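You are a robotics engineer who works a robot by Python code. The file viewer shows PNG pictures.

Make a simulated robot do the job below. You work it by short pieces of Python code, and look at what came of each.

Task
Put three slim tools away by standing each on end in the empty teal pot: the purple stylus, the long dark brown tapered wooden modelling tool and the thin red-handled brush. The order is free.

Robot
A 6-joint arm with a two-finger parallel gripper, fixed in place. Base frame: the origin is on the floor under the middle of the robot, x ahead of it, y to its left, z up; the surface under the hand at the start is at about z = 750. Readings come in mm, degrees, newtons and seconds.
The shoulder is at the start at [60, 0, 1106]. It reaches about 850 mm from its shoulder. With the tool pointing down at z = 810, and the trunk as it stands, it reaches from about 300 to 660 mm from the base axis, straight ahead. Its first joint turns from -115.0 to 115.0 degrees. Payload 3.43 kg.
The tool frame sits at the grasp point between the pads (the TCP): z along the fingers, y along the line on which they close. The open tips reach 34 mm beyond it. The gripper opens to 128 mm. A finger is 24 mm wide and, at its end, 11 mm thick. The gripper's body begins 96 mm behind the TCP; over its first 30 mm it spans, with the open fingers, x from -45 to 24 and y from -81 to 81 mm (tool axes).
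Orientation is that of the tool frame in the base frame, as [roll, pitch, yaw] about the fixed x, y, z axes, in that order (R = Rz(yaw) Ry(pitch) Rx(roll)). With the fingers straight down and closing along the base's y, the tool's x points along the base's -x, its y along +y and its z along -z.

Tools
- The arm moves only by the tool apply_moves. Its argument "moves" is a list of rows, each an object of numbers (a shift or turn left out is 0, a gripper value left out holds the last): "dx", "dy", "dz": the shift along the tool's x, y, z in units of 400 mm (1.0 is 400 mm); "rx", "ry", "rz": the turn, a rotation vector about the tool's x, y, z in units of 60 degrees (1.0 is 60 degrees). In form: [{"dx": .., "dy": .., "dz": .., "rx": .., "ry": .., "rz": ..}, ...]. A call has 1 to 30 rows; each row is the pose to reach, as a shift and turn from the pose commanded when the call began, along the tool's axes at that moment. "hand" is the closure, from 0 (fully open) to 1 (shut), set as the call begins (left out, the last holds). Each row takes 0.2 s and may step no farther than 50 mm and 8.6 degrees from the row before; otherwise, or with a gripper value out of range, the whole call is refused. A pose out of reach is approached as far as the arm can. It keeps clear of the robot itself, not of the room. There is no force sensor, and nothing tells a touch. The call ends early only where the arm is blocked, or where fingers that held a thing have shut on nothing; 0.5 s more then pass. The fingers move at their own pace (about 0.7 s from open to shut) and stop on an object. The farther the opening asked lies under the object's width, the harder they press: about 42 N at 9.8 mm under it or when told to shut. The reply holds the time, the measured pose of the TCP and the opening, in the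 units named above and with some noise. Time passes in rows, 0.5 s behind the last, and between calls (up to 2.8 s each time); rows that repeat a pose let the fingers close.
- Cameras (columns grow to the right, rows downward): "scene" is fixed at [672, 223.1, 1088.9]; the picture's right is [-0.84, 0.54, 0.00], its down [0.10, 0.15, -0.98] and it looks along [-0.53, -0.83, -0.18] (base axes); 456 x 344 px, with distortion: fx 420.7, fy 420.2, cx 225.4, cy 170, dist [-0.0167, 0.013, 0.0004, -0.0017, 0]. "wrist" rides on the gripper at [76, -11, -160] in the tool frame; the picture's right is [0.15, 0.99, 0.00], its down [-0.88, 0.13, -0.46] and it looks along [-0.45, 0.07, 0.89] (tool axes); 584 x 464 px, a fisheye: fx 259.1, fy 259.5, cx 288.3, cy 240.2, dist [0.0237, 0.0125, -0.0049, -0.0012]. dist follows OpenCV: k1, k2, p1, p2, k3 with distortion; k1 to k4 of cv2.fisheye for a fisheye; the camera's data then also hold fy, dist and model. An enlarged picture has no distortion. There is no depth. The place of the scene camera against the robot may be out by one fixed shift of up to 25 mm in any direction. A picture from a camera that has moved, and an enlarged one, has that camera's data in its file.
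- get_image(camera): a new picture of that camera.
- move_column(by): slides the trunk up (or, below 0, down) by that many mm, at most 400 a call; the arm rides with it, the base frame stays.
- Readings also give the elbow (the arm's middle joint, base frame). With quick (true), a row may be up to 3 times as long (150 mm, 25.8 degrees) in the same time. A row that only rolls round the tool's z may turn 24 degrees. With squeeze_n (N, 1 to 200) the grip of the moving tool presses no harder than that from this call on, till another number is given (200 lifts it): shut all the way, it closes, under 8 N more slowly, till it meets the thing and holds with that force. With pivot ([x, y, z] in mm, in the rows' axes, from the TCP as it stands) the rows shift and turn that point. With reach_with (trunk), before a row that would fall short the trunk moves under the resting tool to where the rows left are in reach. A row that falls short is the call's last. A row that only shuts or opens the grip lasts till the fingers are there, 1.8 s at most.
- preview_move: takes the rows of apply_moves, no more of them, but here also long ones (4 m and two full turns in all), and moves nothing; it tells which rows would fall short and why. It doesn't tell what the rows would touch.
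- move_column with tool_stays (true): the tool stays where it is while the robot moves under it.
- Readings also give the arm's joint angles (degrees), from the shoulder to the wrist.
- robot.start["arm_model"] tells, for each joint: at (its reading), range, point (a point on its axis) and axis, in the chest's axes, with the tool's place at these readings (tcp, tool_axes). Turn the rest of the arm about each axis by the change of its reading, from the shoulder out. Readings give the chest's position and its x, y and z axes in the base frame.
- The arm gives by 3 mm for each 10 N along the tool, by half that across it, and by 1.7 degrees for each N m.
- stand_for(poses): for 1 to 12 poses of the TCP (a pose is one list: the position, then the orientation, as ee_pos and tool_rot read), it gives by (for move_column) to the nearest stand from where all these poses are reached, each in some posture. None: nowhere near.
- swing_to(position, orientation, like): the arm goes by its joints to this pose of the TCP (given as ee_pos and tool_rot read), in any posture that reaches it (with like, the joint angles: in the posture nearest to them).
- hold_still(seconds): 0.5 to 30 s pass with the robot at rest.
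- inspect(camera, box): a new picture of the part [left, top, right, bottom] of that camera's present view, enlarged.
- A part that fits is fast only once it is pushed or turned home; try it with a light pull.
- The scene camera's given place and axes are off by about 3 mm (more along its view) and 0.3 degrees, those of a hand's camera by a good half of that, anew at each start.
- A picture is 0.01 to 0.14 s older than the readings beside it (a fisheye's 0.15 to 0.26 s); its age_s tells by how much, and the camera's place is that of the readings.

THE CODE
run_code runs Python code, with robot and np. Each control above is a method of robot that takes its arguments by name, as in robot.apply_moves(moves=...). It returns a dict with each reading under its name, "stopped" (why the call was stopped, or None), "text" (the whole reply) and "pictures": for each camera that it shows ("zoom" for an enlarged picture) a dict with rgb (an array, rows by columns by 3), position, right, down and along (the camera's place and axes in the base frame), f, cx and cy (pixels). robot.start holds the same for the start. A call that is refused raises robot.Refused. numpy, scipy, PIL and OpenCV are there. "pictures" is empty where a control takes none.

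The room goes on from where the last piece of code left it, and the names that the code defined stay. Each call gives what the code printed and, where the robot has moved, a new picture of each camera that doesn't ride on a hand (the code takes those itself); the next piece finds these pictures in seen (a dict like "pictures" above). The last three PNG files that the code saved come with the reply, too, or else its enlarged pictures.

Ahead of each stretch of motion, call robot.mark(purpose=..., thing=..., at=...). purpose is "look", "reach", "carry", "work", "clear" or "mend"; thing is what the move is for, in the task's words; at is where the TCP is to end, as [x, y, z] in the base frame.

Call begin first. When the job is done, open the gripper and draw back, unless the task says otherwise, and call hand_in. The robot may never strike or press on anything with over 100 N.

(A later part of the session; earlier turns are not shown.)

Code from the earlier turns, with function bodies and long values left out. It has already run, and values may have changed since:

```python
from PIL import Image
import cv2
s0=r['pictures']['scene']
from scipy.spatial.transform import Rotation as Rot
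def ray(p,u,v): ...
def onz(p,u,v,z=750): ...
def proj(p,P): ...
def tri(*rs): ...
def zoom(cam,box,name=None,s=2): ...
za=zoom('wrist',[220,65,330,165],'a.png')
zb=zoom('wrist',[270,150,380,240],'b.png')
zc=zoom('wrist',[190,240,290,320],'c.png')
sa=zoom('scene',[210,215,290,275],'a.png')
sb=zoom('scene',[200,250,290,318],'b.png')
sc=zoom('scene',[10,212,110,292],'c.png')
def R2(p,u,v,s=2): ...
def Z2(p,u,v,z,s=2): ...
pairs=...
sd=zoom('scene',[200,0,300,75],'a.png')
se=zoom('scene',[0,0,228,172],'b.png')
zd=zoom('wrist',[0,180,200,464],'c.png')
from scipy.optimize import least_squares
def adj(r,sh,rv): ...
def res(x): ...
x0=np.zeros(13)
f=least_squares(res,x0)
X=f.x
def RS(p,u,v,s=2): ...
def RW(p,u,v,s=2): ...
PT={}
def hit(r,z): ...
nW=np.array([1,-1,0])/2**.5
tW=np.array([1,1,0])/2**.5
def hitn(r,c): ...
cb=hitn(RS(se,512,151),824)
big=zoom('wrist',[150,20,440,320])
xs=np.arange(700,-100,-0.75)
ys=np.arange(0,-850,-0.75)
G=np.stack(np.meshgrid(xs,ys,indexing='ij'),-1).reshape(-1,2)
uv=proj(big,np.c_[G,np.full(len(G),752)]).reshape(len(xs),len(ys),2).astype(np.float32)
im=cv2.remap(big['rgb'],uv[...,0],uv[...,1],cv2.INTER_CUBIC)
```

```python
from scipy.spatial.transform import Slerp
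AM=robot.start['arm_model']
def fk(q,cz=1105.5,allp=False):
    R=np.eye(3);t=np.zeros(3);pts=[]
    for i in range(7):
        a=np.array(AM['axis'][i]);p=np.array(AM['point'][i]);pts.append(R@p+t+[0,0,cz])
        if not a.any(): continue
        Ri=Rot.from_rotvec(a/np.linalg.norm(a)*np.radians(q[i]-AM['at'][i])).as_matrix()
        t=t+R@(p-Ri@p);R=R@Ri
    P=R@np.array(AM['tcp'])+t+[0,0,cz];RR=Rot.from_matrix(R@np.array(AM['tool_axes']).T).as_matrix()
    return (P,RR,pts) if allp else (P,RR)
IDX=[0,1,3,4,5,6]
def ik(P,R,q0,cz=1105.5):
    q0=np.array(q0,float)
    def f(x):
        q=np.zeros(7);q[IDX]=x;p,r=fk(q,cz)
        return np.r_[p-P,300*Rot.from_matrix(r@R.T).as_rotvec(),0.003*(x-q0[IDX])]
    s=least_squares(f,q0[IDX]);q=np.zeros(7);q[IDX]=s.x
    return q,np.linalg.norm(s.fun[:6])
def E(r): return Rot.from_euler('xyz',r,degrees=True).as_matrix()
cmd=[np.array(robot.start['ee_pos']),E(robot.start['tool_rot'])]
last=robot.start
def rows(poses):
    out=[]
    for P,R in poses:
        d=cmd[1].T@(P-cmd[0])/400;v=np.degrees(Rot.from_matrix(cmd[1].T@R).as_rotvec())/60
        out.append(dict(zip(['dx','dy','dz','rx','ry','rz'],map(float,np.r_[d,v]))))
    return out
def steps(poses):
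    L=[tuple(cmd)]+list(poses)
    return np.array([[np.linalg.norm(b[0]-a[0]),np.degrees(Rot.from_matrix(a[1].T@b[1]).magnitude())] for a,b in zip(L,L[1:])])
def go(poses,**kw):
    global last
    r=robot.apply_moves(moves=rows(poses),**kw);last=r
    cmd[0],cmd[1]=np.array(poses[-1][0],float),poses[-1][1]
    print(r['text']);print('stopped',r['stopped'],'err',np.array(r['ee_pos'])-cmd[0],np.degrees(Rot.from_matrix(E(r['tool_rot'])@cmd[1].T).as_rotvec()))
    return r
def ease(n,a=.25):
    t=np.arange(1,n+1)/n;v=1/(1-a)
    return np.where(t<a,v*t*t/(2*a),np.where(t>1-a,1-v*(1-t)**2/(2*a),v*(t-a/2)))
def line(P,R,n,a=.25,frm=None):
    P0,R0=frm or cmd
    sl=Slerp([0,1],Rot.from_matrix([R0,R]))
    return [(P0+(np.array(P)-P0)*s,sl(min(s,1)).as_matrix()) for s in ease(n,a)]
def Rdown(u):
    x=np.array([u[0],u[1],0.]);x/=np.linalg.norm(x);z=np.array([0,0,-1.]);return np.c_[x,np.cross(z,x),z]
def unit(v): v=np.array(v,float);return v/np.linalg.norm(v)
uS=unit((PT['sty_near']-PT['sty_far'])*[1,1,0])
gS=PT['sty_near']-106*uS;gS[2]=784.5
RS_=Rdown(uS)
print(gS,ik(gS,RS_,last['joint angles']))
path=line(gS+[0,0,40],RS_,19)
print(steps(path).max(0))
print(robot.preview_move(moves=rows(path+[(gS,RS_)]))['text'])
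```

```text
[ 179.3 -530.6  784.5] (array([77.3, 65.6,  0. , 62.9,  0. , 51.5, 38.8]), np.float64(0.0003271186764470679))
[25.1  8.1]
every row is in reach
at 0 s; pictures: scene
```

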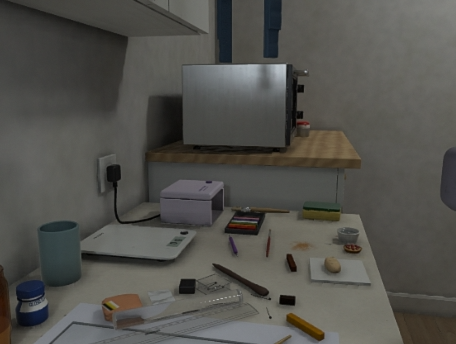

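```python
pot=PT['pot'].copy()
fw=unit([pot[0]-60,pot[1],0]);lf=np.cross([0,0,1],fw)
def PL(f,l,z): return np.array([pot[0],pot[1],0])+f*fw+l*lf+[0,0,z]
def place_pose(foot,top,foot_tool,u_tool=(1,0,0)):
    # foot_tool: lower end in tool frame; u_tool: rod direction (to lower end) in tool frame
    x=unit(foot-top);h=fw
    for _ in range(4):
        z=unit(h+np.array([0,0,-(h@x)/x[2]]));R=np.c_[x,np.cross(z,x),z]
        ut=unit(u_tool);c=np.cross(ut,[1,0,0])
        R=R@Rot.from_rotvec(c).as_matrix()
        P=foot-R@np.array(foot_tool);h=unit([P[0]-60,P[1],0])
    return P,R
for nm,ft,tp,L in (('sty',PL(-4,0,756),PL(23,0,845),106),('wood',PL(-10,8,756),PL(10,20,845),122),('br',PL(-10,-8,756),PL(11,-22,845),112)):
    P,R=place_pose(ft,tp,[L,0,30]);q,e=ik(P,R,[48,70,0,90,0,-45,0])
    print(nm,P,q,round(e,2),'cam',P+R@[76,-11,-160],'wrist',fk(q,allp=True)[2][5])
    print(robot.stand_for(poses=[list(map(float,np.r_[P,Rot.from_matrix(R).as_euler('xyz',degrees=True)]))])['text'])
```

```text
sty [ 536.3 -525.3  866.1] [ 47.8  67.9   0.   82.4   0.  -43.4  -0. ] 0.0 cam [ 410.5 -402.9  839.9] wrist [ 375.1 -347.3  939. ]
by: -100.0
wood [ 546.1 -501.9  880.7] [ 45.9  66.6   0.   86.7   0.  -50.4  -7.1] 0.0 cam [ 411.5 -392.1  844.2] wrist [ 375.9 -326.1  936.8]
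by: 0.0
br [ 510.7 -532.7  870.8] [ 49.8  67.7   0.   86.    0.  -50.1   8.2] 0.0 cam [ 398.6 -400.2  833.7] wrist [ 353.1 -346.3  929.7]
by: 0.0
at 0 s; pictures: scene
```

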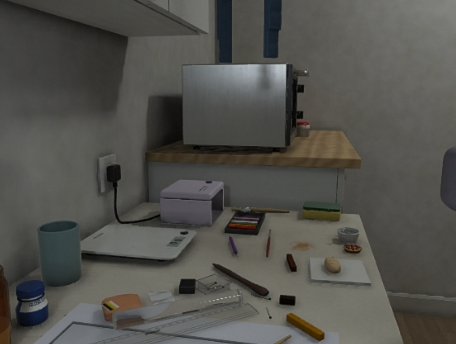

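```python
P,R=place_pose(PL(-4,0,756),PL(23,0,845),[106,0,30])
qg,_=ik(gS+[0,0,60],RS_,last['joint angles']);qh,_=ik(P+[0,0,110],R,[48,70,0,90,0,-45,0]);print(qg,qh)
test=[(gS,RS_),(gS+[0,0,60],RS_)]+[fk(qg+(qh-qg)*s) for s in np.linspace(0,1,11)[1:]]+[(P,R)]
print(robot.preview_move(moves=rows(test))['text'])
for p,r in test: print(p,p+r@[106,0,30],(p+r@[0,0,34])@nW)
```

```text
[77.3 58.3  0.  64.9  0.  56.8 38.8] [ 47.8  51.1   0.   90.5   0.  -34.7  -0. ]
every row is in reach
[ 179.3 -530.6  784.5] [ 226.  -435.4  754.5] 502.0085919665593
[ 179.3 -530.6  844.5] [ 226.  -435.4  814.5] 502.0085919665593
[ 213.5 -548.6  841.2] [ 249.7 -452.9  800.4] 542.6556104328525
[ 249.5 -563.7  842.1] [ 275.7 -470.1  790.1] 582.681642530284
[ 287.  -575.1  847.1] [ 303.9 -486.4  784. ] 621.249810658237
[ 325.3 -582.5  856. ] [ 334.3 -501.2  782.2] 657.5069128454717
[ 364.  -585.4  868.6] [ 366.4 -513.8  785. ] 690.6095153692244
[ 402.2 -583.4  884.7] [ 399.9 -523.5  792.3] 719.7501212269365
[ 439.3 -576.4  903.9] [ 434.2 -529.9  804.2] 744.1825386317712
[ 474.5 -564.4  925.8] [ 468.7 -532.3  820.6] 763.2456397564214
[ 507.1 -547.2  950. ] [ 502.5 -530.3  841.3] 776.3847495153472
[ 536.3 -525.3  976.1] [ 534.9 -523.8  866. ] 783.1699780263021
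[ 536.3 -525.3  866.1] [ 534.9 -523.8  756. ] 783.1699669535707
at 0 s; pictures: scene
```

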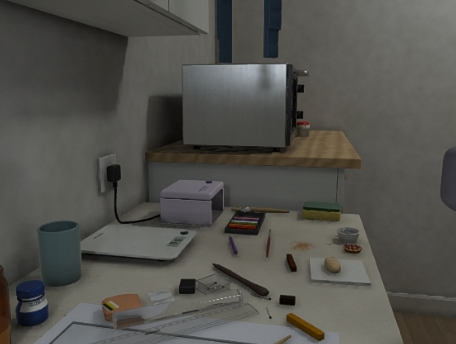

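```python
def H(w): return float(1-w/128)
def L3(p): return [float(round(v,1)) for v in p]
robot.mark(purpose='reach',thing='purple stylus',at=L3(gS))
go(line(gS+[0,0,35],RS_,19),hand=H(30))
w1=robot.get_image(camera='wrist')['pictures']['wrist']
Image.fromarray(w1['rgb']).resize((1168,928),Image.LANCZOS).save('a.png')
def zoomat(cam,Ps,m,name,s=2):
    p=robot.get_image(camera=cam)['pictures'][cam]
    Ps=np.atleast_2d(Ps)
    if cam=='scene': Ps=Ps-X[:3]
    uv=proj(p,Ps);h,w=p['rgb'].shape[:2]
    b=[max(0,uv[:,0].min()-m),max(0,uv[:,1].min()-m),min(w,uv[:,0].max()+m),min(h,uv[:,1].max()+m)]
    return zoom(cam,[int(v) for v in b],name,s)
z1=zoomat('wrist',[PT['sty_near'],PT['sty_far']],20,'b.png')
s1=zoomat('scene',[PT['sty_near'],PT['sty_far'],cmd[0]],12,'c.png')
print(proj(z1,[PT['sty_near'],PT['sty_far']])*2+.5)
```

```text
t: 4.2
ee_pos: [180.6, -532.6, 820.5]
tool_rot: [-179.8, -0.2, 64.0]
width: 30.1
joint angles: [77.2, 61.7, 0.0, 63.2, -0.1, 55.3, 38.8]
elbow: [120.1, -270.8, 1215.3]
joints allow a turn about the tool's z of: [130.0, -210.0]
trunk travel left (down, up): [-786.0, 204.0]
chest position: [-0.0, -0.2, 1105.5]
chest axes: [[1.0, 0.0, 0.0], [0.0, 1.0, 0.0], [0.0, 0.0, 1.0]]
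stopped None err [ 1.3 -2.   1. ] [0.3 0.1 0.1]
[[ 655.1  173.4]
 [ 517.1 1060.5]]
at 4 s; pictures: scene, a.png, b.png, c.png
```

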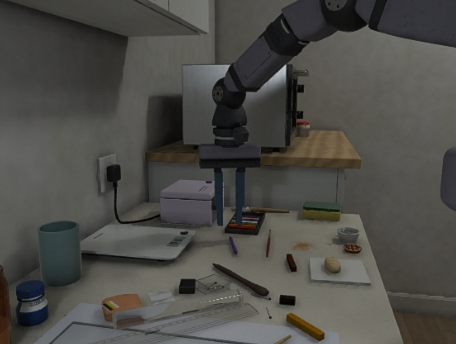

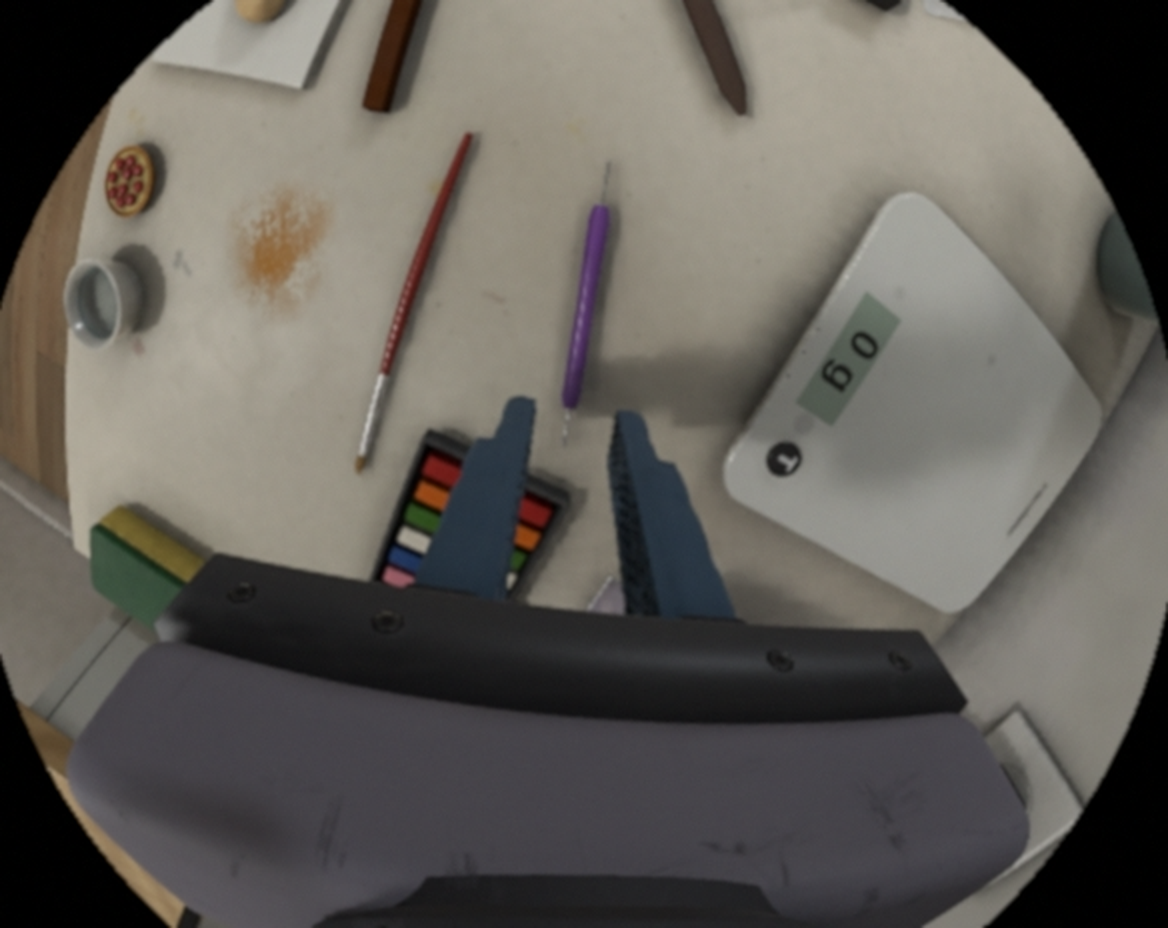

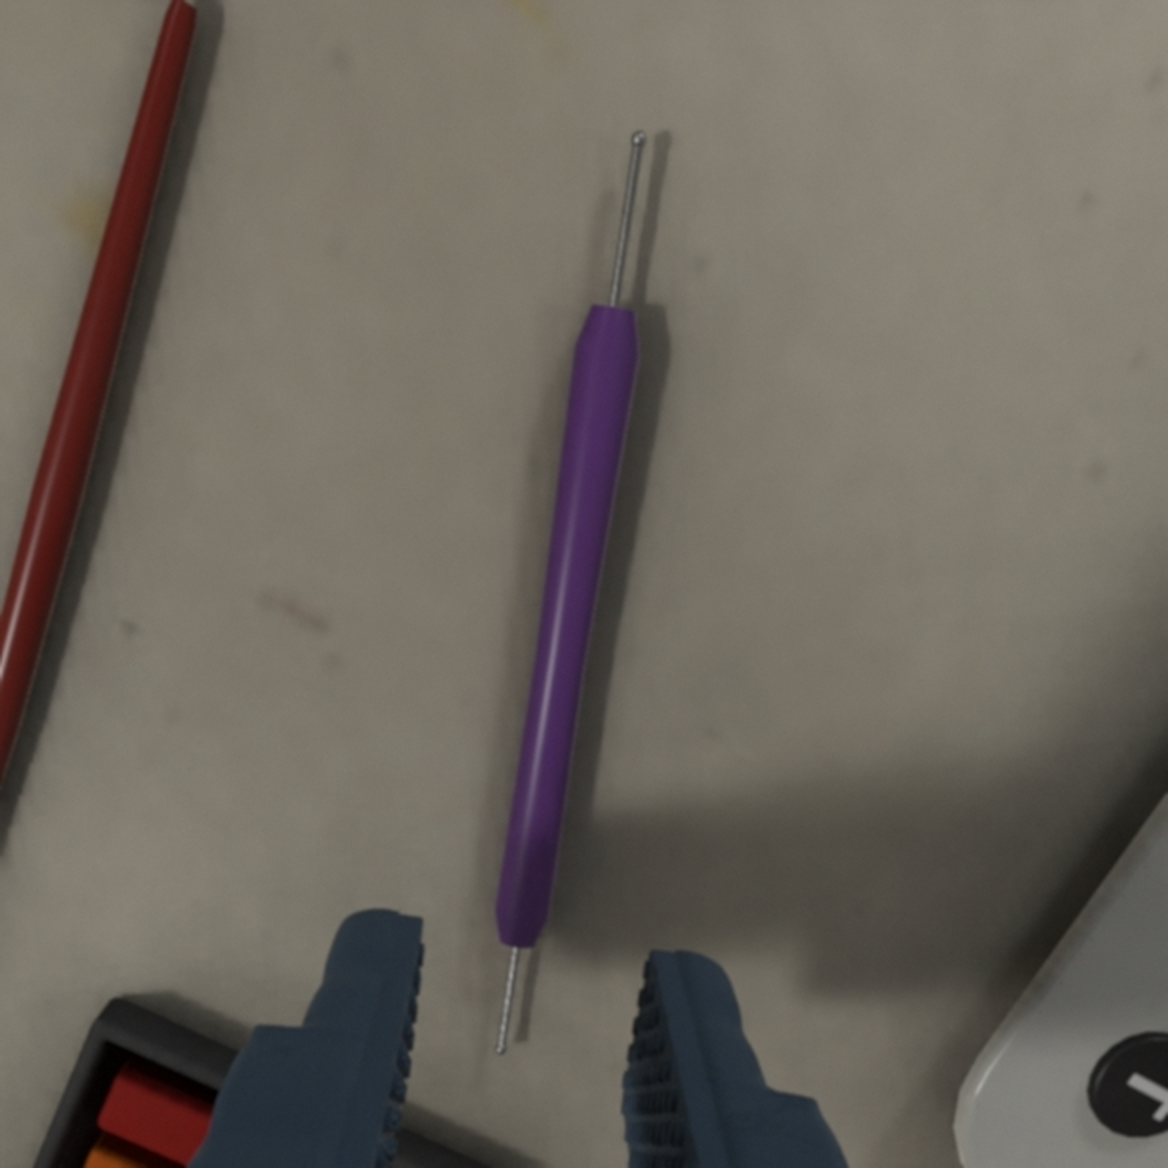

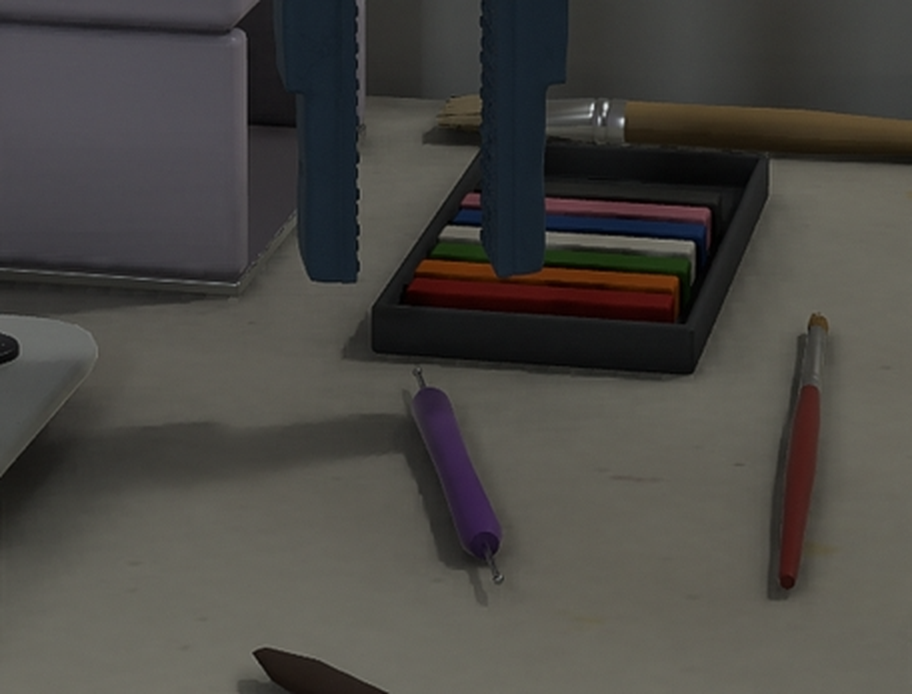

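```python
for i in range(4):
    r=robot.get_image(camera='wrist');p=r['pictures']['wrist'];print(p['position'],p['along'].tolist(),r.get('ee_pos'),r.get('tool_rot'),r.get('t'))
print(z1['position'],z1['along'].tolist())
z2=zoomat('wrist',[PT['br_tip'],PT['br_end']],12,'a.png')
z3=zoomat('wrist',[PT['wood_tip'],PT['sty_near']],30,'b.png')
Pm=np.array(last['ee_pos']);Rm=E(last['tool_rot'])
print(proj(z1,[Pm+Rm@[12,-15,34],Pm+Rm@[12,15,34]])*2+.5)
print(proj(z2,[PT['br_tip'],PT['br_fer'],PT['br_end']])*2+.5)
```

```text
[ 203.8 -457.8  980.7] [-0.1414, -0.43, -0.8917] None None None
[ 203.8 -457.8  980.7] [-0.1414, -0.43, -0.8917] None None None
[ 203.8 -457.8  980.7] [-0.1414, -0.43, -0.8917] None None None
[ 203.8 -457.8  980.7] [-0.1414, -0.43, -0.8917] None None None
[ 203.8 -457.8  980.7] [-0.1414, -0.43, -0.8917]
[[453.4 927.1]
 [664.3 956.9]]
[[ 506.2 1110.6]
 [ 569.2  864.2]
 [ 760.5  166.7]]
at 4 s; pictures: a.png, b.png
```

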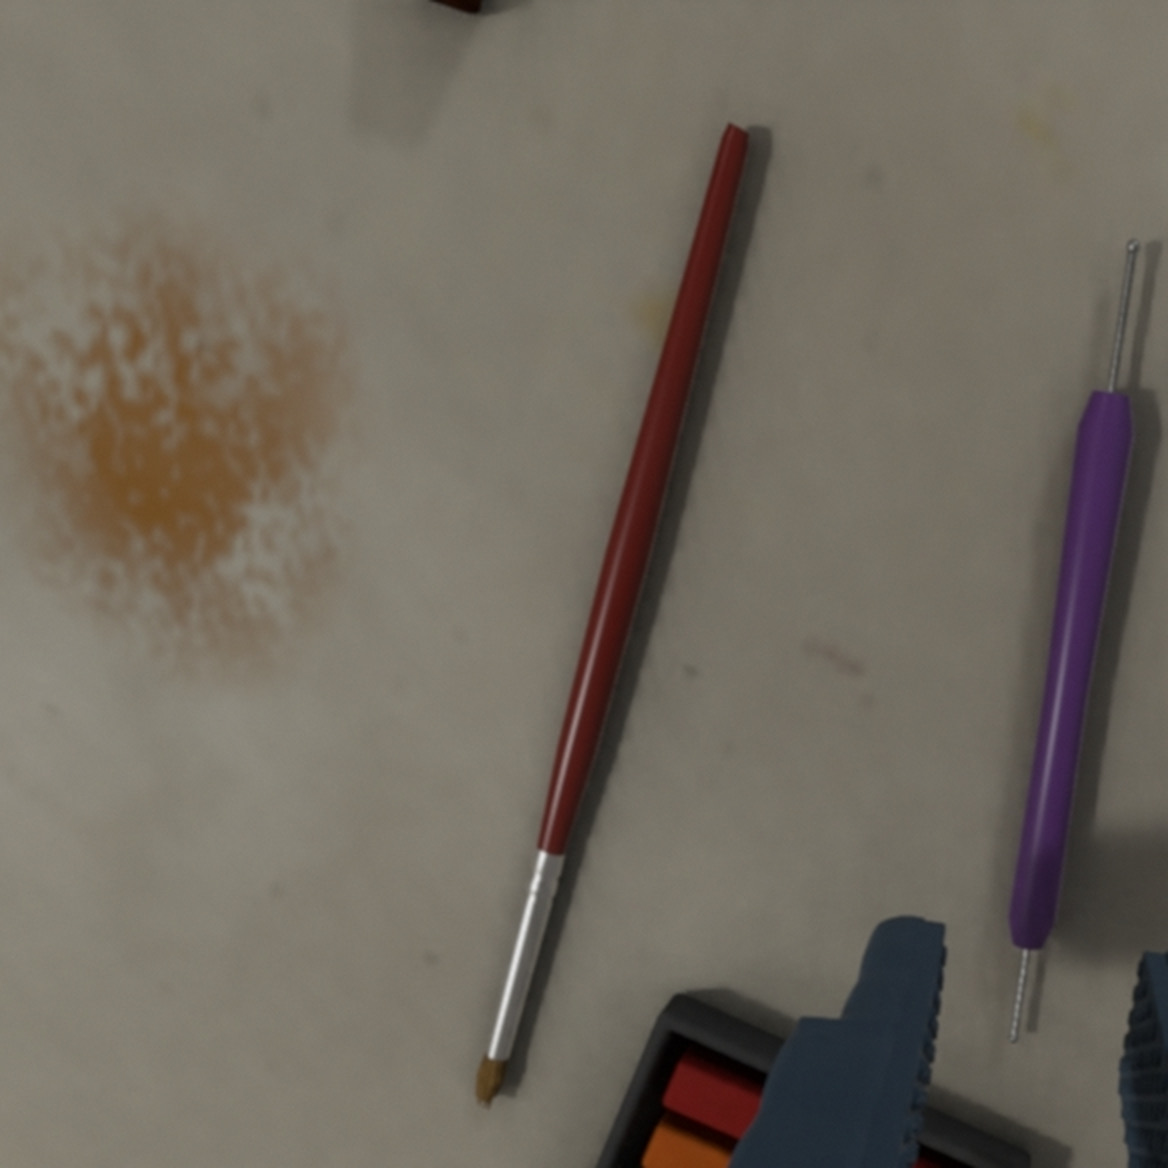

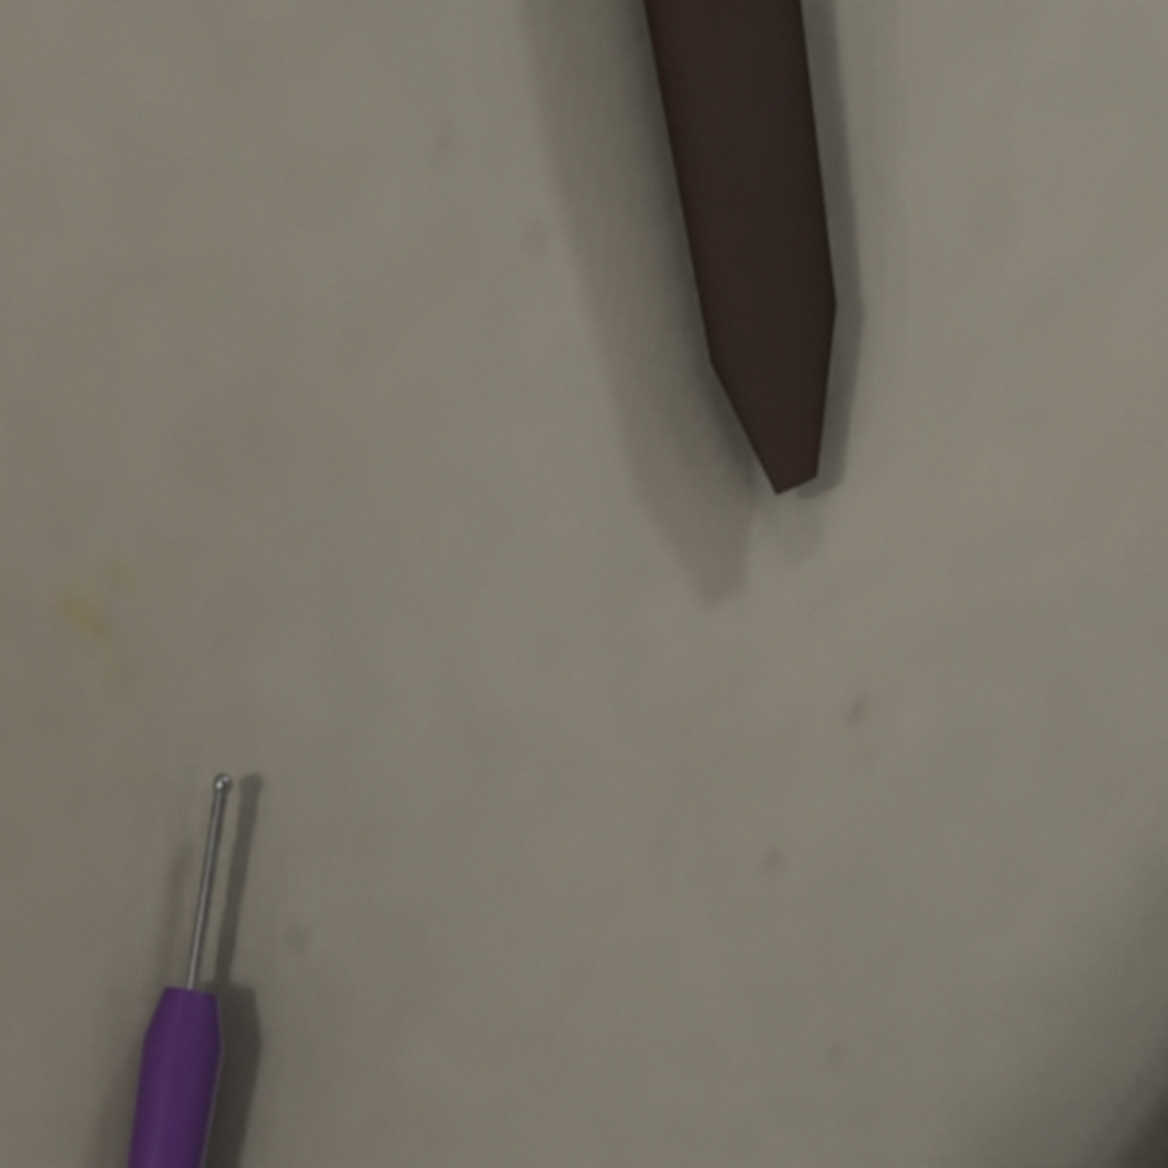

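```python
pose0=(np.array(robot.start['ee_pos']),E(robot.start['tool_rot']));pose1=(Pm,Rm)
OBS=[]  # name,pic,u,v,pose(None=scene),sigma
for k,(a,b,z) in pairs.items():
    sg=6 if k in('wood_fat','br_tip') else 3 if k in('pot','wood_tip','br_fer') else 1.5
    OBS+= [(k,*a,pose0,sg),(k,*b,None,sg*(3 if k=='br_fer' else 1))]
OBS+=[('sty_near',z1,638,138,pose1,1.5),('sty_far',z1,501,1049,pose1,1.5),('br_end',z2,738,129,pose1,2),('br_fer',z2,551,852,pose1,2),('br_tip',z2,486,1102,pose1,5),('wood_tip',z3,797,485,pose1,3),
('spot',za,557,629,pose0,1.5),('spot',z2,690,671,pose1,2),('spot',sa,593,341,None,1.5),('spot2',za,436,225,pose0,1.5),('spot2',z2,431,958,pose1,2),
('sb_near',za,596,1026,pose0,2),('sb_near',z1,614,309,pose1,2),('sb_far',za,258,789,pose0,2),('sb_far',z1,517,941,pose1,4)]
FO=[(zb,998,803,pose0,1,1,128.1,True),(zb,917,1058,pose0,-1,1,128.1,True),(z1,423,917,pose1,1,-1,30.1,True),(z1,650,950,pose1,1,1,30.1,True),
(s1,356,282,pose1,1,1,30.1,False),(s1,497,277,pose1,1,-1,30.1,False),(sd,289,579,pose0,1,-1,128.1,False),(sd,577,530,pose0,-1,1,128.1,False)]
def fix(p,pose,C):
    q={k:v for k,v in p.items() if k!='rgb'}
    if pose is None: sh,rv=C[:3],C[3:6]
    else: sh,rv=pose[1]@C[6:9],pose[1]@C[9:12]
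    R=Rot.from_rotvec(np.radians(rv)).as_matrix()
    q['position']=p['position']+sh
    for k in('right','down','along'):q[k]=R@p[k]
    return q
def pp(p,P):
    c=np.array(P)-p['position'];z=c@p['along']
    return np.array([p['cx']+p['f']*(c@p['right'])/z,p['cy']+p['f']*(c@p['down'])/z])*2+.5
def bundle():
    global C,PT
    names=sorted({o[0] for o in OBS})
    x0=np.r_[X[:6],np.zeros(6),12,1,34,np.concatenate([tri(*[R2(o[1],o[2],o[3]) for o in OBS if o[0]==n])[0] for n in names])]
    def f(x):
        out=[]
        for n,p,u,v,ps,sg in OBS:
            i=15+3*names.index(n);out+=list((pp(fix(p,ps,x),x[i:i+3])-[u,v])/sg)
        for p,u,v,ps,sx,sy,w,isw in FO:
            P=ps[0]+ps[1]@[sx*x[12],sy*(w/2+x[13]),x[14]];out+=list((pp(fix(p,ps if isw else None,x),P)-[u,v])/2.5)
        return np.r_[out,x[:3]/15,x[3:6]/.3,x[6:9]/1.8,x[9:12]/.2,(x[12:15]-[12,1,34])/[.5,.7,.4]]
    s=least_squares(f,x0);C=s.x[:15];sd_=np.sqrt(np.diag(np.linalg.inv(s.jac.T@s.jac)))
    print(np.round(C,2).tolist(),s.cost,np.abs(s.fun).max())
    for i,n in enumerate(names): PT[n]=s.x[15+3*i:18+3*i];print(n,PT[n],sd_[15+3*i:18+3*i])
bundle()
```

```text
[-1.93, -7.32, -20.05, -0.07, 0.11, 0.21, -2.0, 2.72, 3.06, 0.08, 0.18, -0.25, 11.75, 1.36, 33.83] 30.860366530420198 3.266293735818908
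br_end [ 175.8 -403.2  753.1] [0.4 0.3 0.7]
br_fer [ 102.  -489.1  754.6] [0.6 0.5 1.4]
br_tip [  66.  -530.5  754.4] [0.9 0.9 1.5]
pin1 [ 278.5 -265.   751.6] [0.7 0.6 1.1]
pin1tip [ 293.5 -295.3  750. ] [0.7 0.5 1.1]
pin2 [ 312.9 -220.9  751.4] [0.8 0.7 1.2]
pin2tip [ 299.  -247.9  750.1] [0.8 0.6 1.2]
pot [ 537.4 -523.   844.2] [0.8 1.  1.1]
sb_far [ 178.8 -530.9  755.8] [0.4 0.9 3.5]
sb_near [ 218.3 -450.5  748.4] [0.5 0.4 5.2]
spot [ 137.5 -468.7  750.2] [0.3 0.3 0.7]
spot2 [  68.4 -501.7  749.9] [0.4 0.5 1.2]
sty_far [ 170.5 -548.2  754.9] [0.2 0.3 0.7]
sty_near [ 226.  -433.5  754.5] [0.3 0.3 0.7]
wood_fat [ 275.4 -275.1  755.9] [1.2 1.2 1.5]
wood_tip [ 286.2 -427.1  754.6] [0.4 0.4 0.9]
at 4 s; pictures: none, as the robot has not moved
```

```python
uS=unit((PT['sty_near']-PT['sty_far'])*[1,1,0]);RS_=Rdown(uS)
gS=PT['sty_near']-105.5*uS;gS[2]=785.2
robot.mark(purpose='reach',thing='purple stylus',at=L3(gS))
go(line(gS-np.array([1.0,-1.5,0.7]),RS_,4,.4))
print(gS)
def now(): return (np.array(last['ee_pos']),E(last['tool_rot']))
pose2=now()
z4=zoomat('wrist',[PT['sty_near'],PT['sty_far']],20,'b.png')
s4=zoomat('scene',[PT['sty_near'],PT['sty_far'],cmd[0]],12,'c.png')
for p,ps in((z4,pose2),(s4,None)):
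    print([pp(fix(p,ps,C),P) for P in (PT['sty_near'],PT['sty_far'],PT['spot'],pose2[0]+pose2[1]@[11.8,16.4,33.8],pose2[0]+pose2[1]@[11.8,-16.4,33.8])])
```

```text
t: 5.2
ee_pos: [179.9, -527.7, 786.2]
tool_rot: [-179.7, -0.2, 64.1]
width: 30.1
joint angles: [77.3, 65.1, 0.0, 63.8, -0.1, 51.4, 38.7]
elbow: [124.6, -275.9, 1201.1]
joints allow a turn about the tool's z of: [130.0, -210.0]
trunk travel left (down, up): [-786.0, 204.0]
chest position: [-0.0, -0.2, 1105.5]
chest axes: [[1.0, 0.0, 0.0], [0.0, 1.0, 0.0], [0.0, 0.0, 1.0]]
stopped None err [ 0.9 -0.7  1.7] [ 0.3  0.2 -0. ]
[ 180.  -528.5  785.2]
[array([644. , 143.6]), array([ 493.3, 1072.6]), array([109.7, 650.5]), array([626.1, 883.9]), array([415.5, 852.9])]
[array([509.9, 545. ]), array([406.9, 276.8]), array([822.1, 397.8]), array([341.8, 359.2]), array([528.9, 350.8])]
at 5 s; pictures: scene, b.png, c.png
```

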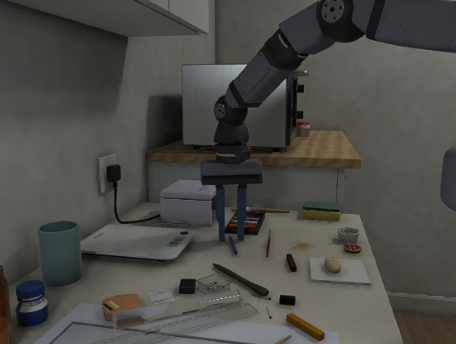

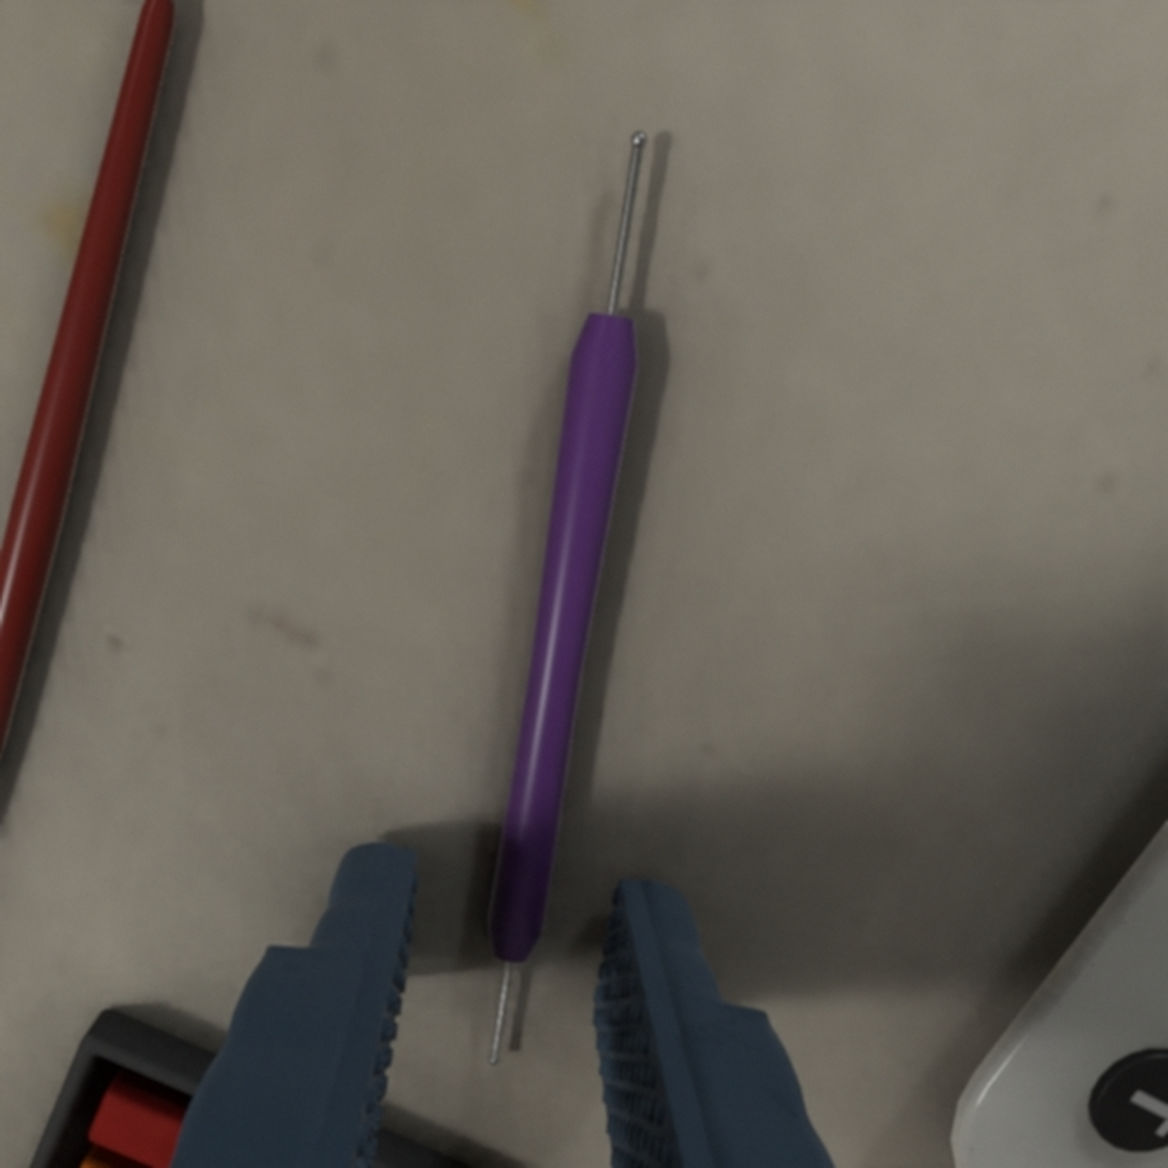

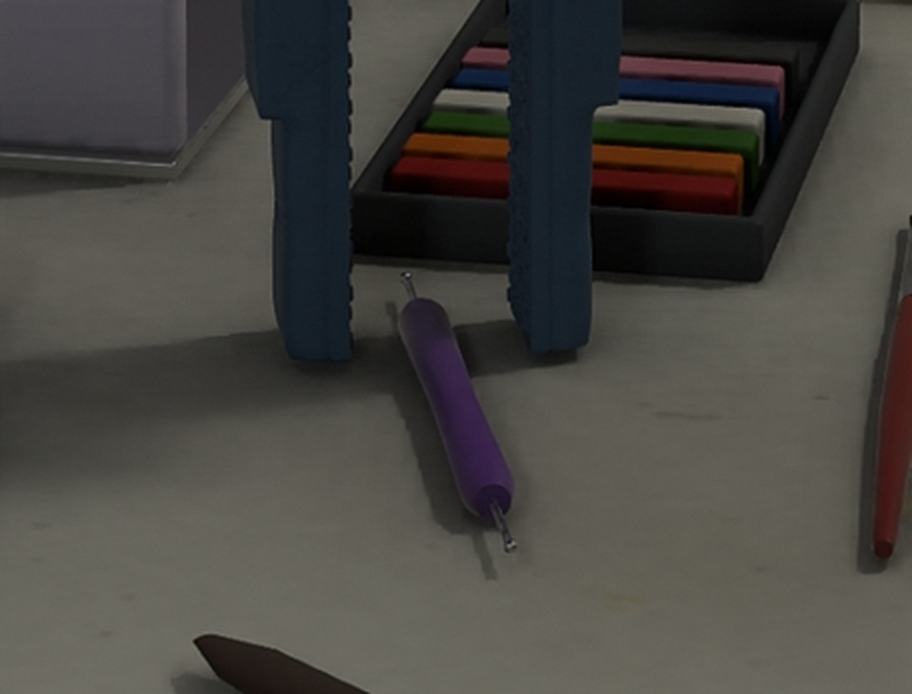

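```python
robot.mark(purpose='reach',thing='purple stylus',at=L3(gS))
p=(cmd[0]+[0,0,-1.3],cmd[1])
go([p,p],hand=1.0,squeeze_n=20)
pose3=now()
z5=zoomat('wrist',[PT['sty_near'],PT['sty_far']],20,'b.png')
s5=zoomat('scene',[PT['sty_near'],PT['sty_far'],cmd[0]],12,'c.png')
```

```text
t: 6.1
ee_pos: [179.4, -527.9, 784.4]
tool_rot: [179.9, -0.1, 64.1]
width: 14.0
joint angles: [77.4, 65.1, 0.0, 64.0, 0.3, 51.0, 38.3]
elbow: [121.1, -275.9, 1199.9]
joints allow a turn about the tool's z of: [130.0, -210.0]
trunk travel left (down, up): [-786.0, 204.0]
chest position: [-0.0, -0.1, 1105.5]
chest axes: [[1.0, 0.0, 0.0], [0.0, 1.0, -0.0001], [0.0, 0.0001, 1.0]]
stopped None err [ 0.4 -0.9  1.2] [ 0.  -0.1 -0. ]
at 6 s; pictures: scene, b.png, c.png
```

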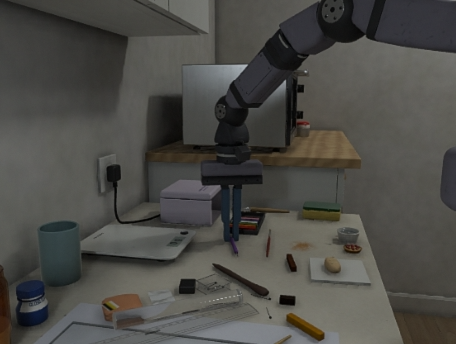

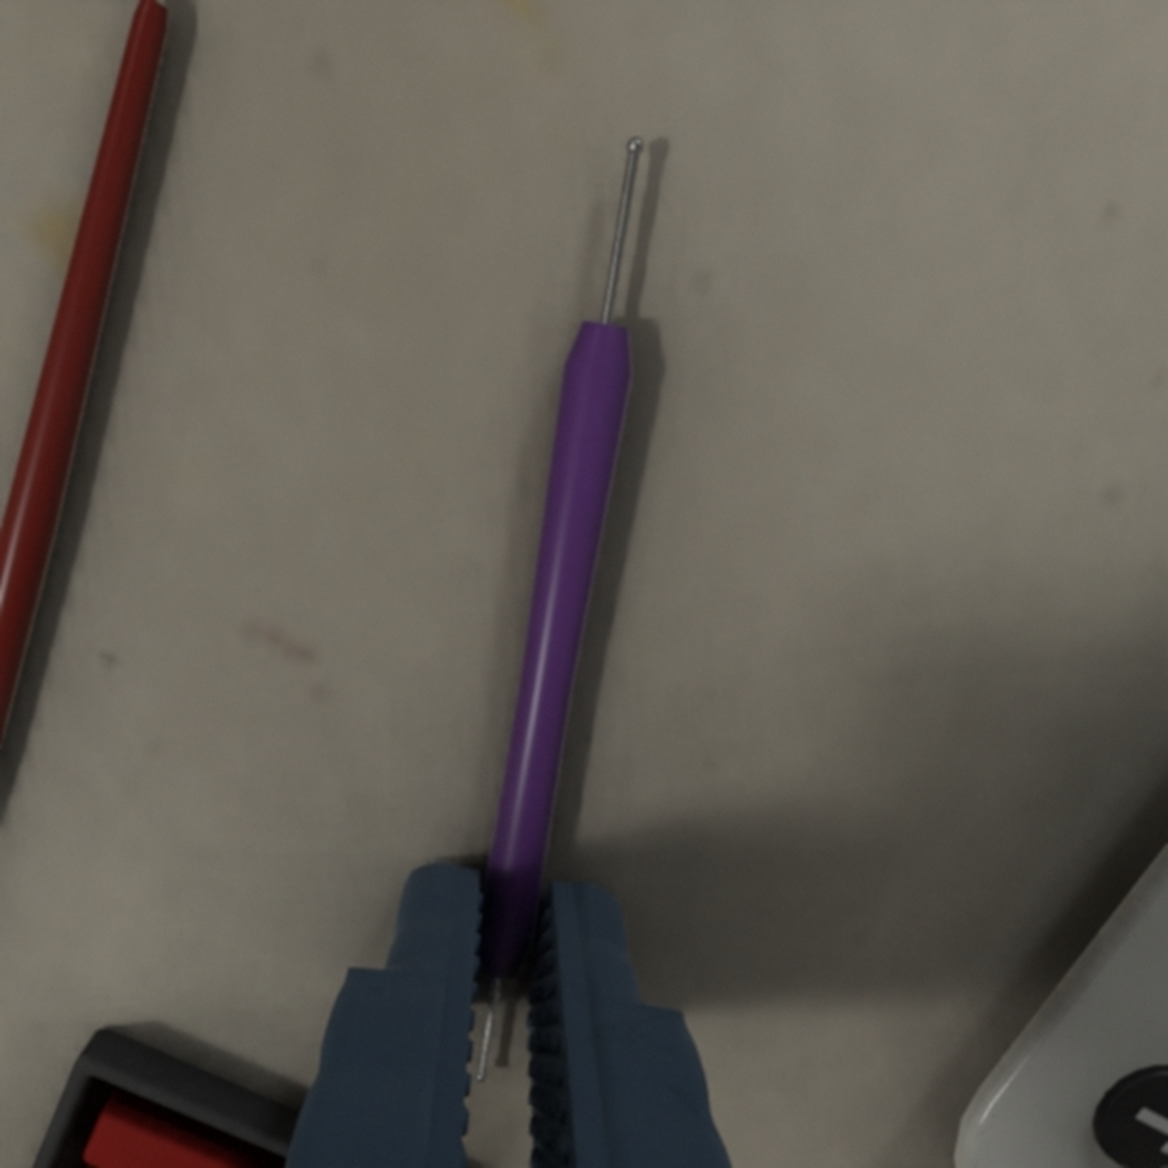

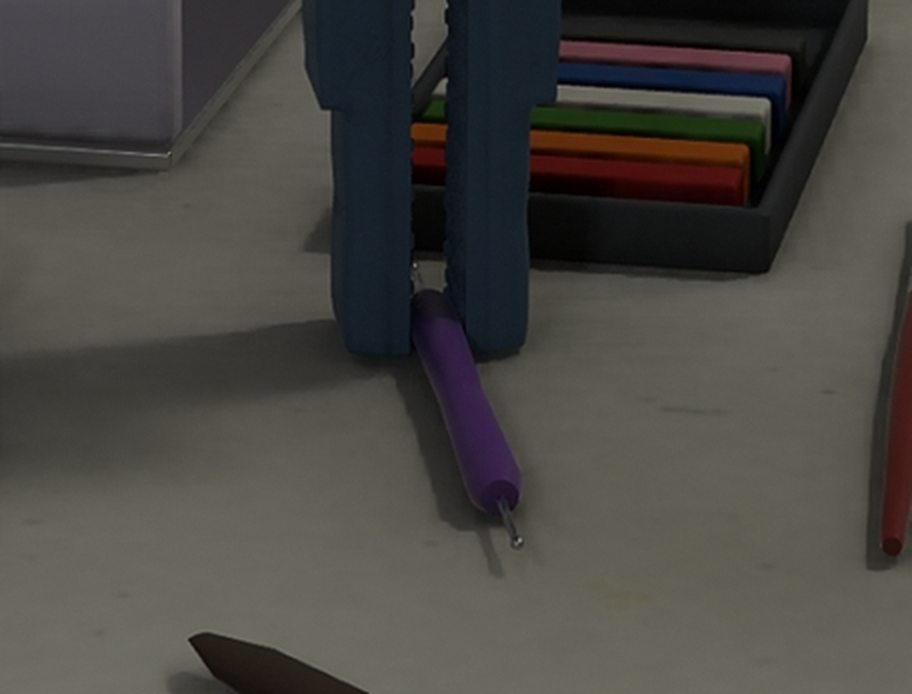

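```python
pot=PT['pot'].copy();fw=unit([pot[0]-60,pot[1],0]);lf=np.cross([0,0,1],fw)
ftS=pose3[1].T@(PT['sty_near']-pose3[0]);print(ftS)
Pp,Rp=place_pose(PL(-9,0,758),PL(17,0,845),ftS)
robot.mark(purpose='carry',thing='purple stylus',at=L3(Pp))
go(line(cmd[0]+[0,0,40],cmd[1],4,.4))
pose4=now()
z6=zoomat('wrist',[pose4[0]+pose4[1]@ftS,pose4[0]+pose4[1]@(ftS-[128,0,0])],20,'b.png')
s6=zoomat('scene',[pose4[0]+pose4[1]@ftS,cmd[0]],16,'c.png')
for p,ps in((z6,pose4),(s6,None)): print(pp(fix(p,ps,C),pose4[0]+pose4[1]@ftS))
```

```text
[105.2   0.7  30. ]
t: 7.7
ee_pos: [178.8, -525.3, 824.7]
tool_rot: [179.9, -0.1, 64.1]
width: 7.6
joint angles: [77.4, 59.9, 0.0, 66.2, 0.2, 54.0, 38.4]
elbow: [119.3, -267.9, 1225.9]
joints allow a turn about the tool's z of: [130.0, -210.0]
trunk travel left (down, up): [-786.0, 204.0]
chest position: [-0.0, -0.2, 1105.4]
chest axes: [[1.0, 0.0, 0.0], [0.0, 1.0, 0.0], [0.0, 0.0, 1.0]]
stopped None err [-0.2  1.7  1.5] [ 0.  -0.1 -0. ]
[642.7 142.1]
[500.4 511.7]
at 8 s; pictures: scene, b.png, c.png
```

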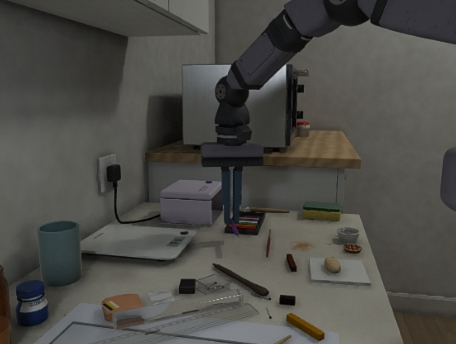

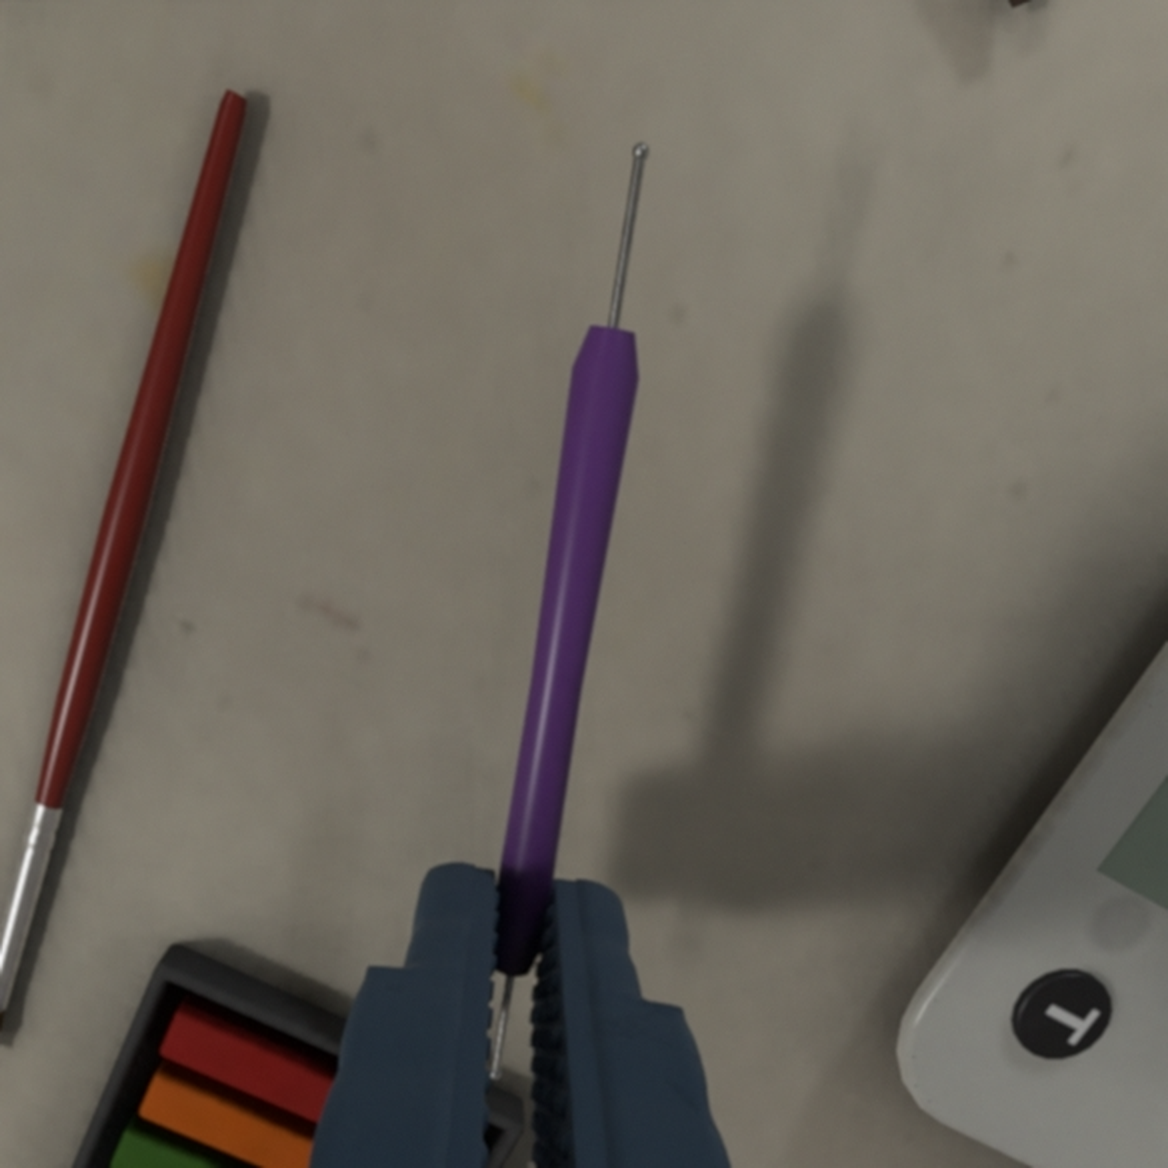

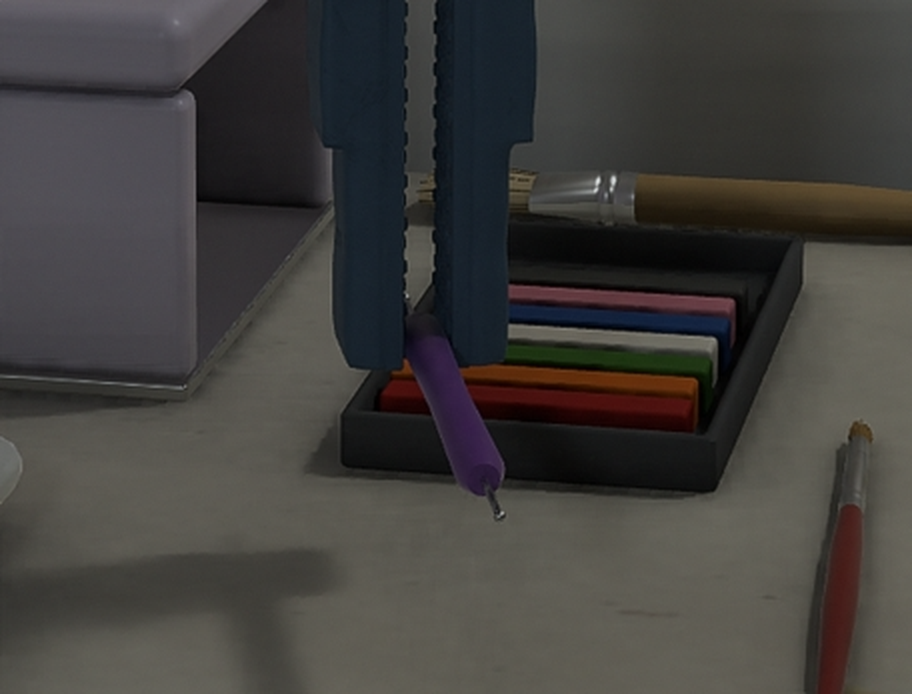

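```python
def Rplane(P,pitch,roll,side=0):
    h=unit([P[0]-60,P[1],0]);a=np.radians(pitch)
    z=h*np.cos(a)-np.array([0,0,np.sin(a)]);x=-h*np.sin(a)-np.array([0,0,np.cos(a)])
    return np.c_[x,np.cross(z,x),z]@Rot.from_euler('XZ',[side,roll],degrees=True).as_matrix()
def par(P,R):
    p0=np.degrees(np.arcsin(np.clip(-R[2,2],-1,1)));r0=np.degrees(Rot.from_matrix(Rplane(P,p0,0).T@R).as_rotvec()[2])
    return least_squares(lambda x:Rot.from_matrix(Rplane(P,*x).T@R).as_rotvec(),[p0,r0,0]).x
def bez(c,s):
    c=[np.array(k,float) for k in c]
    while len(c)>1:c=[a+(b-a)*s for a,b in zip(c,c[1:])]
    return c[0]
def arc(ctrl,R1,n,a=.2,frm=None,g=lambda s:s):
    P0,R0=frm or cmd;c=[P0]+list(ctrl);A=par(P0,R0);B=par(c[-1],R1)
    return [(bez(c,s),Rplane(bez(c,s),*(A+(B-A)*g(s)))) for s in ease(n,a)]
def show(path,ft=(0,0,34)):
    q=np.array(last['joint angles']);st=steps(path)
    for (P,R),s in zip(path,st):
        q[4]=0;q,e=ik(P,R,q,last['chest position'][2]);w=P-251*R[:,2]
        print(P,'pt',P+R@ft,'n',round((P+34*R[:,2])@nW),'wr',round(w@nW),round(w[2]),q[IDX],s,round(e,1))
    print(robot.preview_move(moves=rows(path))['text'])
Ph=Pp+[0,0,107]
path=arc([cmd[0]+[20,10,70],Ph+[-120,0,5],Ph],Rp,18)
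show(path,ftS)
```

```text
[ 179.7 -526.7  825.2] pt [ 225.5 -432.4  794.2] n 500 wr 497 1076 [77.2 59.  67.5  0.  52.8 38.2] [2.1 0.8] 0.0
[ 182.2 -525.9  831.4] pt [ 226.  -431.6  797.2] n 502 wr 490 1082 [76.9 56.4 71.4  0.  49.3 37.1] [6.7 2.5] 0.0
[ 188.4 -524.6  841.7] pt [ 228.5 -430.7  802.4] n 507 wr 480 1091 [76.2 52.6 77.2  0.  43.8 35.2] [12.1  4.4] 0.0
[ 200.7 -523.1  856. ] pt [ 235.2 -430.3  809.4] n 518 wr 470 1102 [74.9 47.9 83.9 -0.  36.9 32.7] [18.9  6.2] 0.0
[ 217.8 -521.8  871.1] pt [ 246.  -431.1  816.8] n 531 wr 461 1112 [73.2 43.8 89.7 -0.  30.1 30. ] [22.8  6.7] 0.0
[ 238.6 -520.7  885.9] pt [ 260.3 -433.2  824. ] n 548 wr 455 1120 [71.1 40.5 94.4 -0.  23.7 27.3] [25.6  6.9] 0.0
[ 262.7 -519.8  900.3] pt [ 278.  -436.7  830.9] n 567 wr 451 1125 [68.7 37.9 98.  -0.  17.6 24.7] [28.   7.1] 0.0
[ 289.3 -519.1  914.1] pt [ 298.7 -441.6  837.5] n 588 wr 449 1128 [ 66.2  36.1 100.7  -0.   11.6  22. ] [30.   7.2] 0.0
[ 317.9 -518.6  926.9] pt [ 322.2 -447.8  843.7] n 611 wr 449 1128 [ 63.6  35.  102.6  -0.1   5.7  19.4] [31.4  7.2] 0.0
[ 348.  -518.3  938.7] pt [ 348.1 -455.2  849.3] n 634 wr 452 1126 [ 60.9  34.8 103.6   2.1  -0.2  14.6] [32.3  7.1] 0.0
[ 378.9 -518.   949.2] pt [ 376.  -463.7  854.3] n 658 wr 456 1121 [ 58.4  35.4 103.8   0.1  -6.1  13.9] [32.7  7. ] 0.0
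[ 410.2 -517.9  958.2] pt [ 405.4 -473.   858.5] n 683 wr 462 1113 [ 55.9  36.8 103.2   0.  -12.   11.2] [32.5  6.9] 0.0
[ 441.2 -517.8  965.4] pt [ 435.8 -482.9  861.8] n 706 wr 470 1102 [ 53.6  38.9 101.9   0.  -17.9   8.5] [31.8  6.7] 0.0
[ 471.3 -517.8  970.7] pt [ 466.4 -493.2  864.2] n 729 wr 479 1088 [ 51.5  41.7  99.9   0.  -23.8   5.9] [30.6  6.6] 0.0
[ 498.6 -517.8  973.7] pt [ 495.1 -503.2  865.3] n 750 wr 488 1072 [ 49.7  45.   97.3   0.  -29.4   3.3] [27.5  6.1] 0.0
[ 517.5 -517.8  974.6] pt [ 515.6 -510.5  865.4] n 764 wr 496 1058 [ 48.5  47.8  95.1   0.  -33.4   1.5] [18.9  4.4] 0.0
[ 528.3 -517.8  974.5] pt [ 527.5 -514.9  865.2] n 772 wr 500 1049 [ 47.9  49.7  93.5   0.  -35.9   0.3] [10.8  2.6] 0.0
[ 531.8 -517.8  974.4] pt [ 531.3 -516.3  865. ] n 775 wr 502 1046 [ 47.7  50.3  93.    0.  -36.7  -0. ] [3.5 0.9] 0.0
every row is in reach
at 8 s; pictures: scene
```

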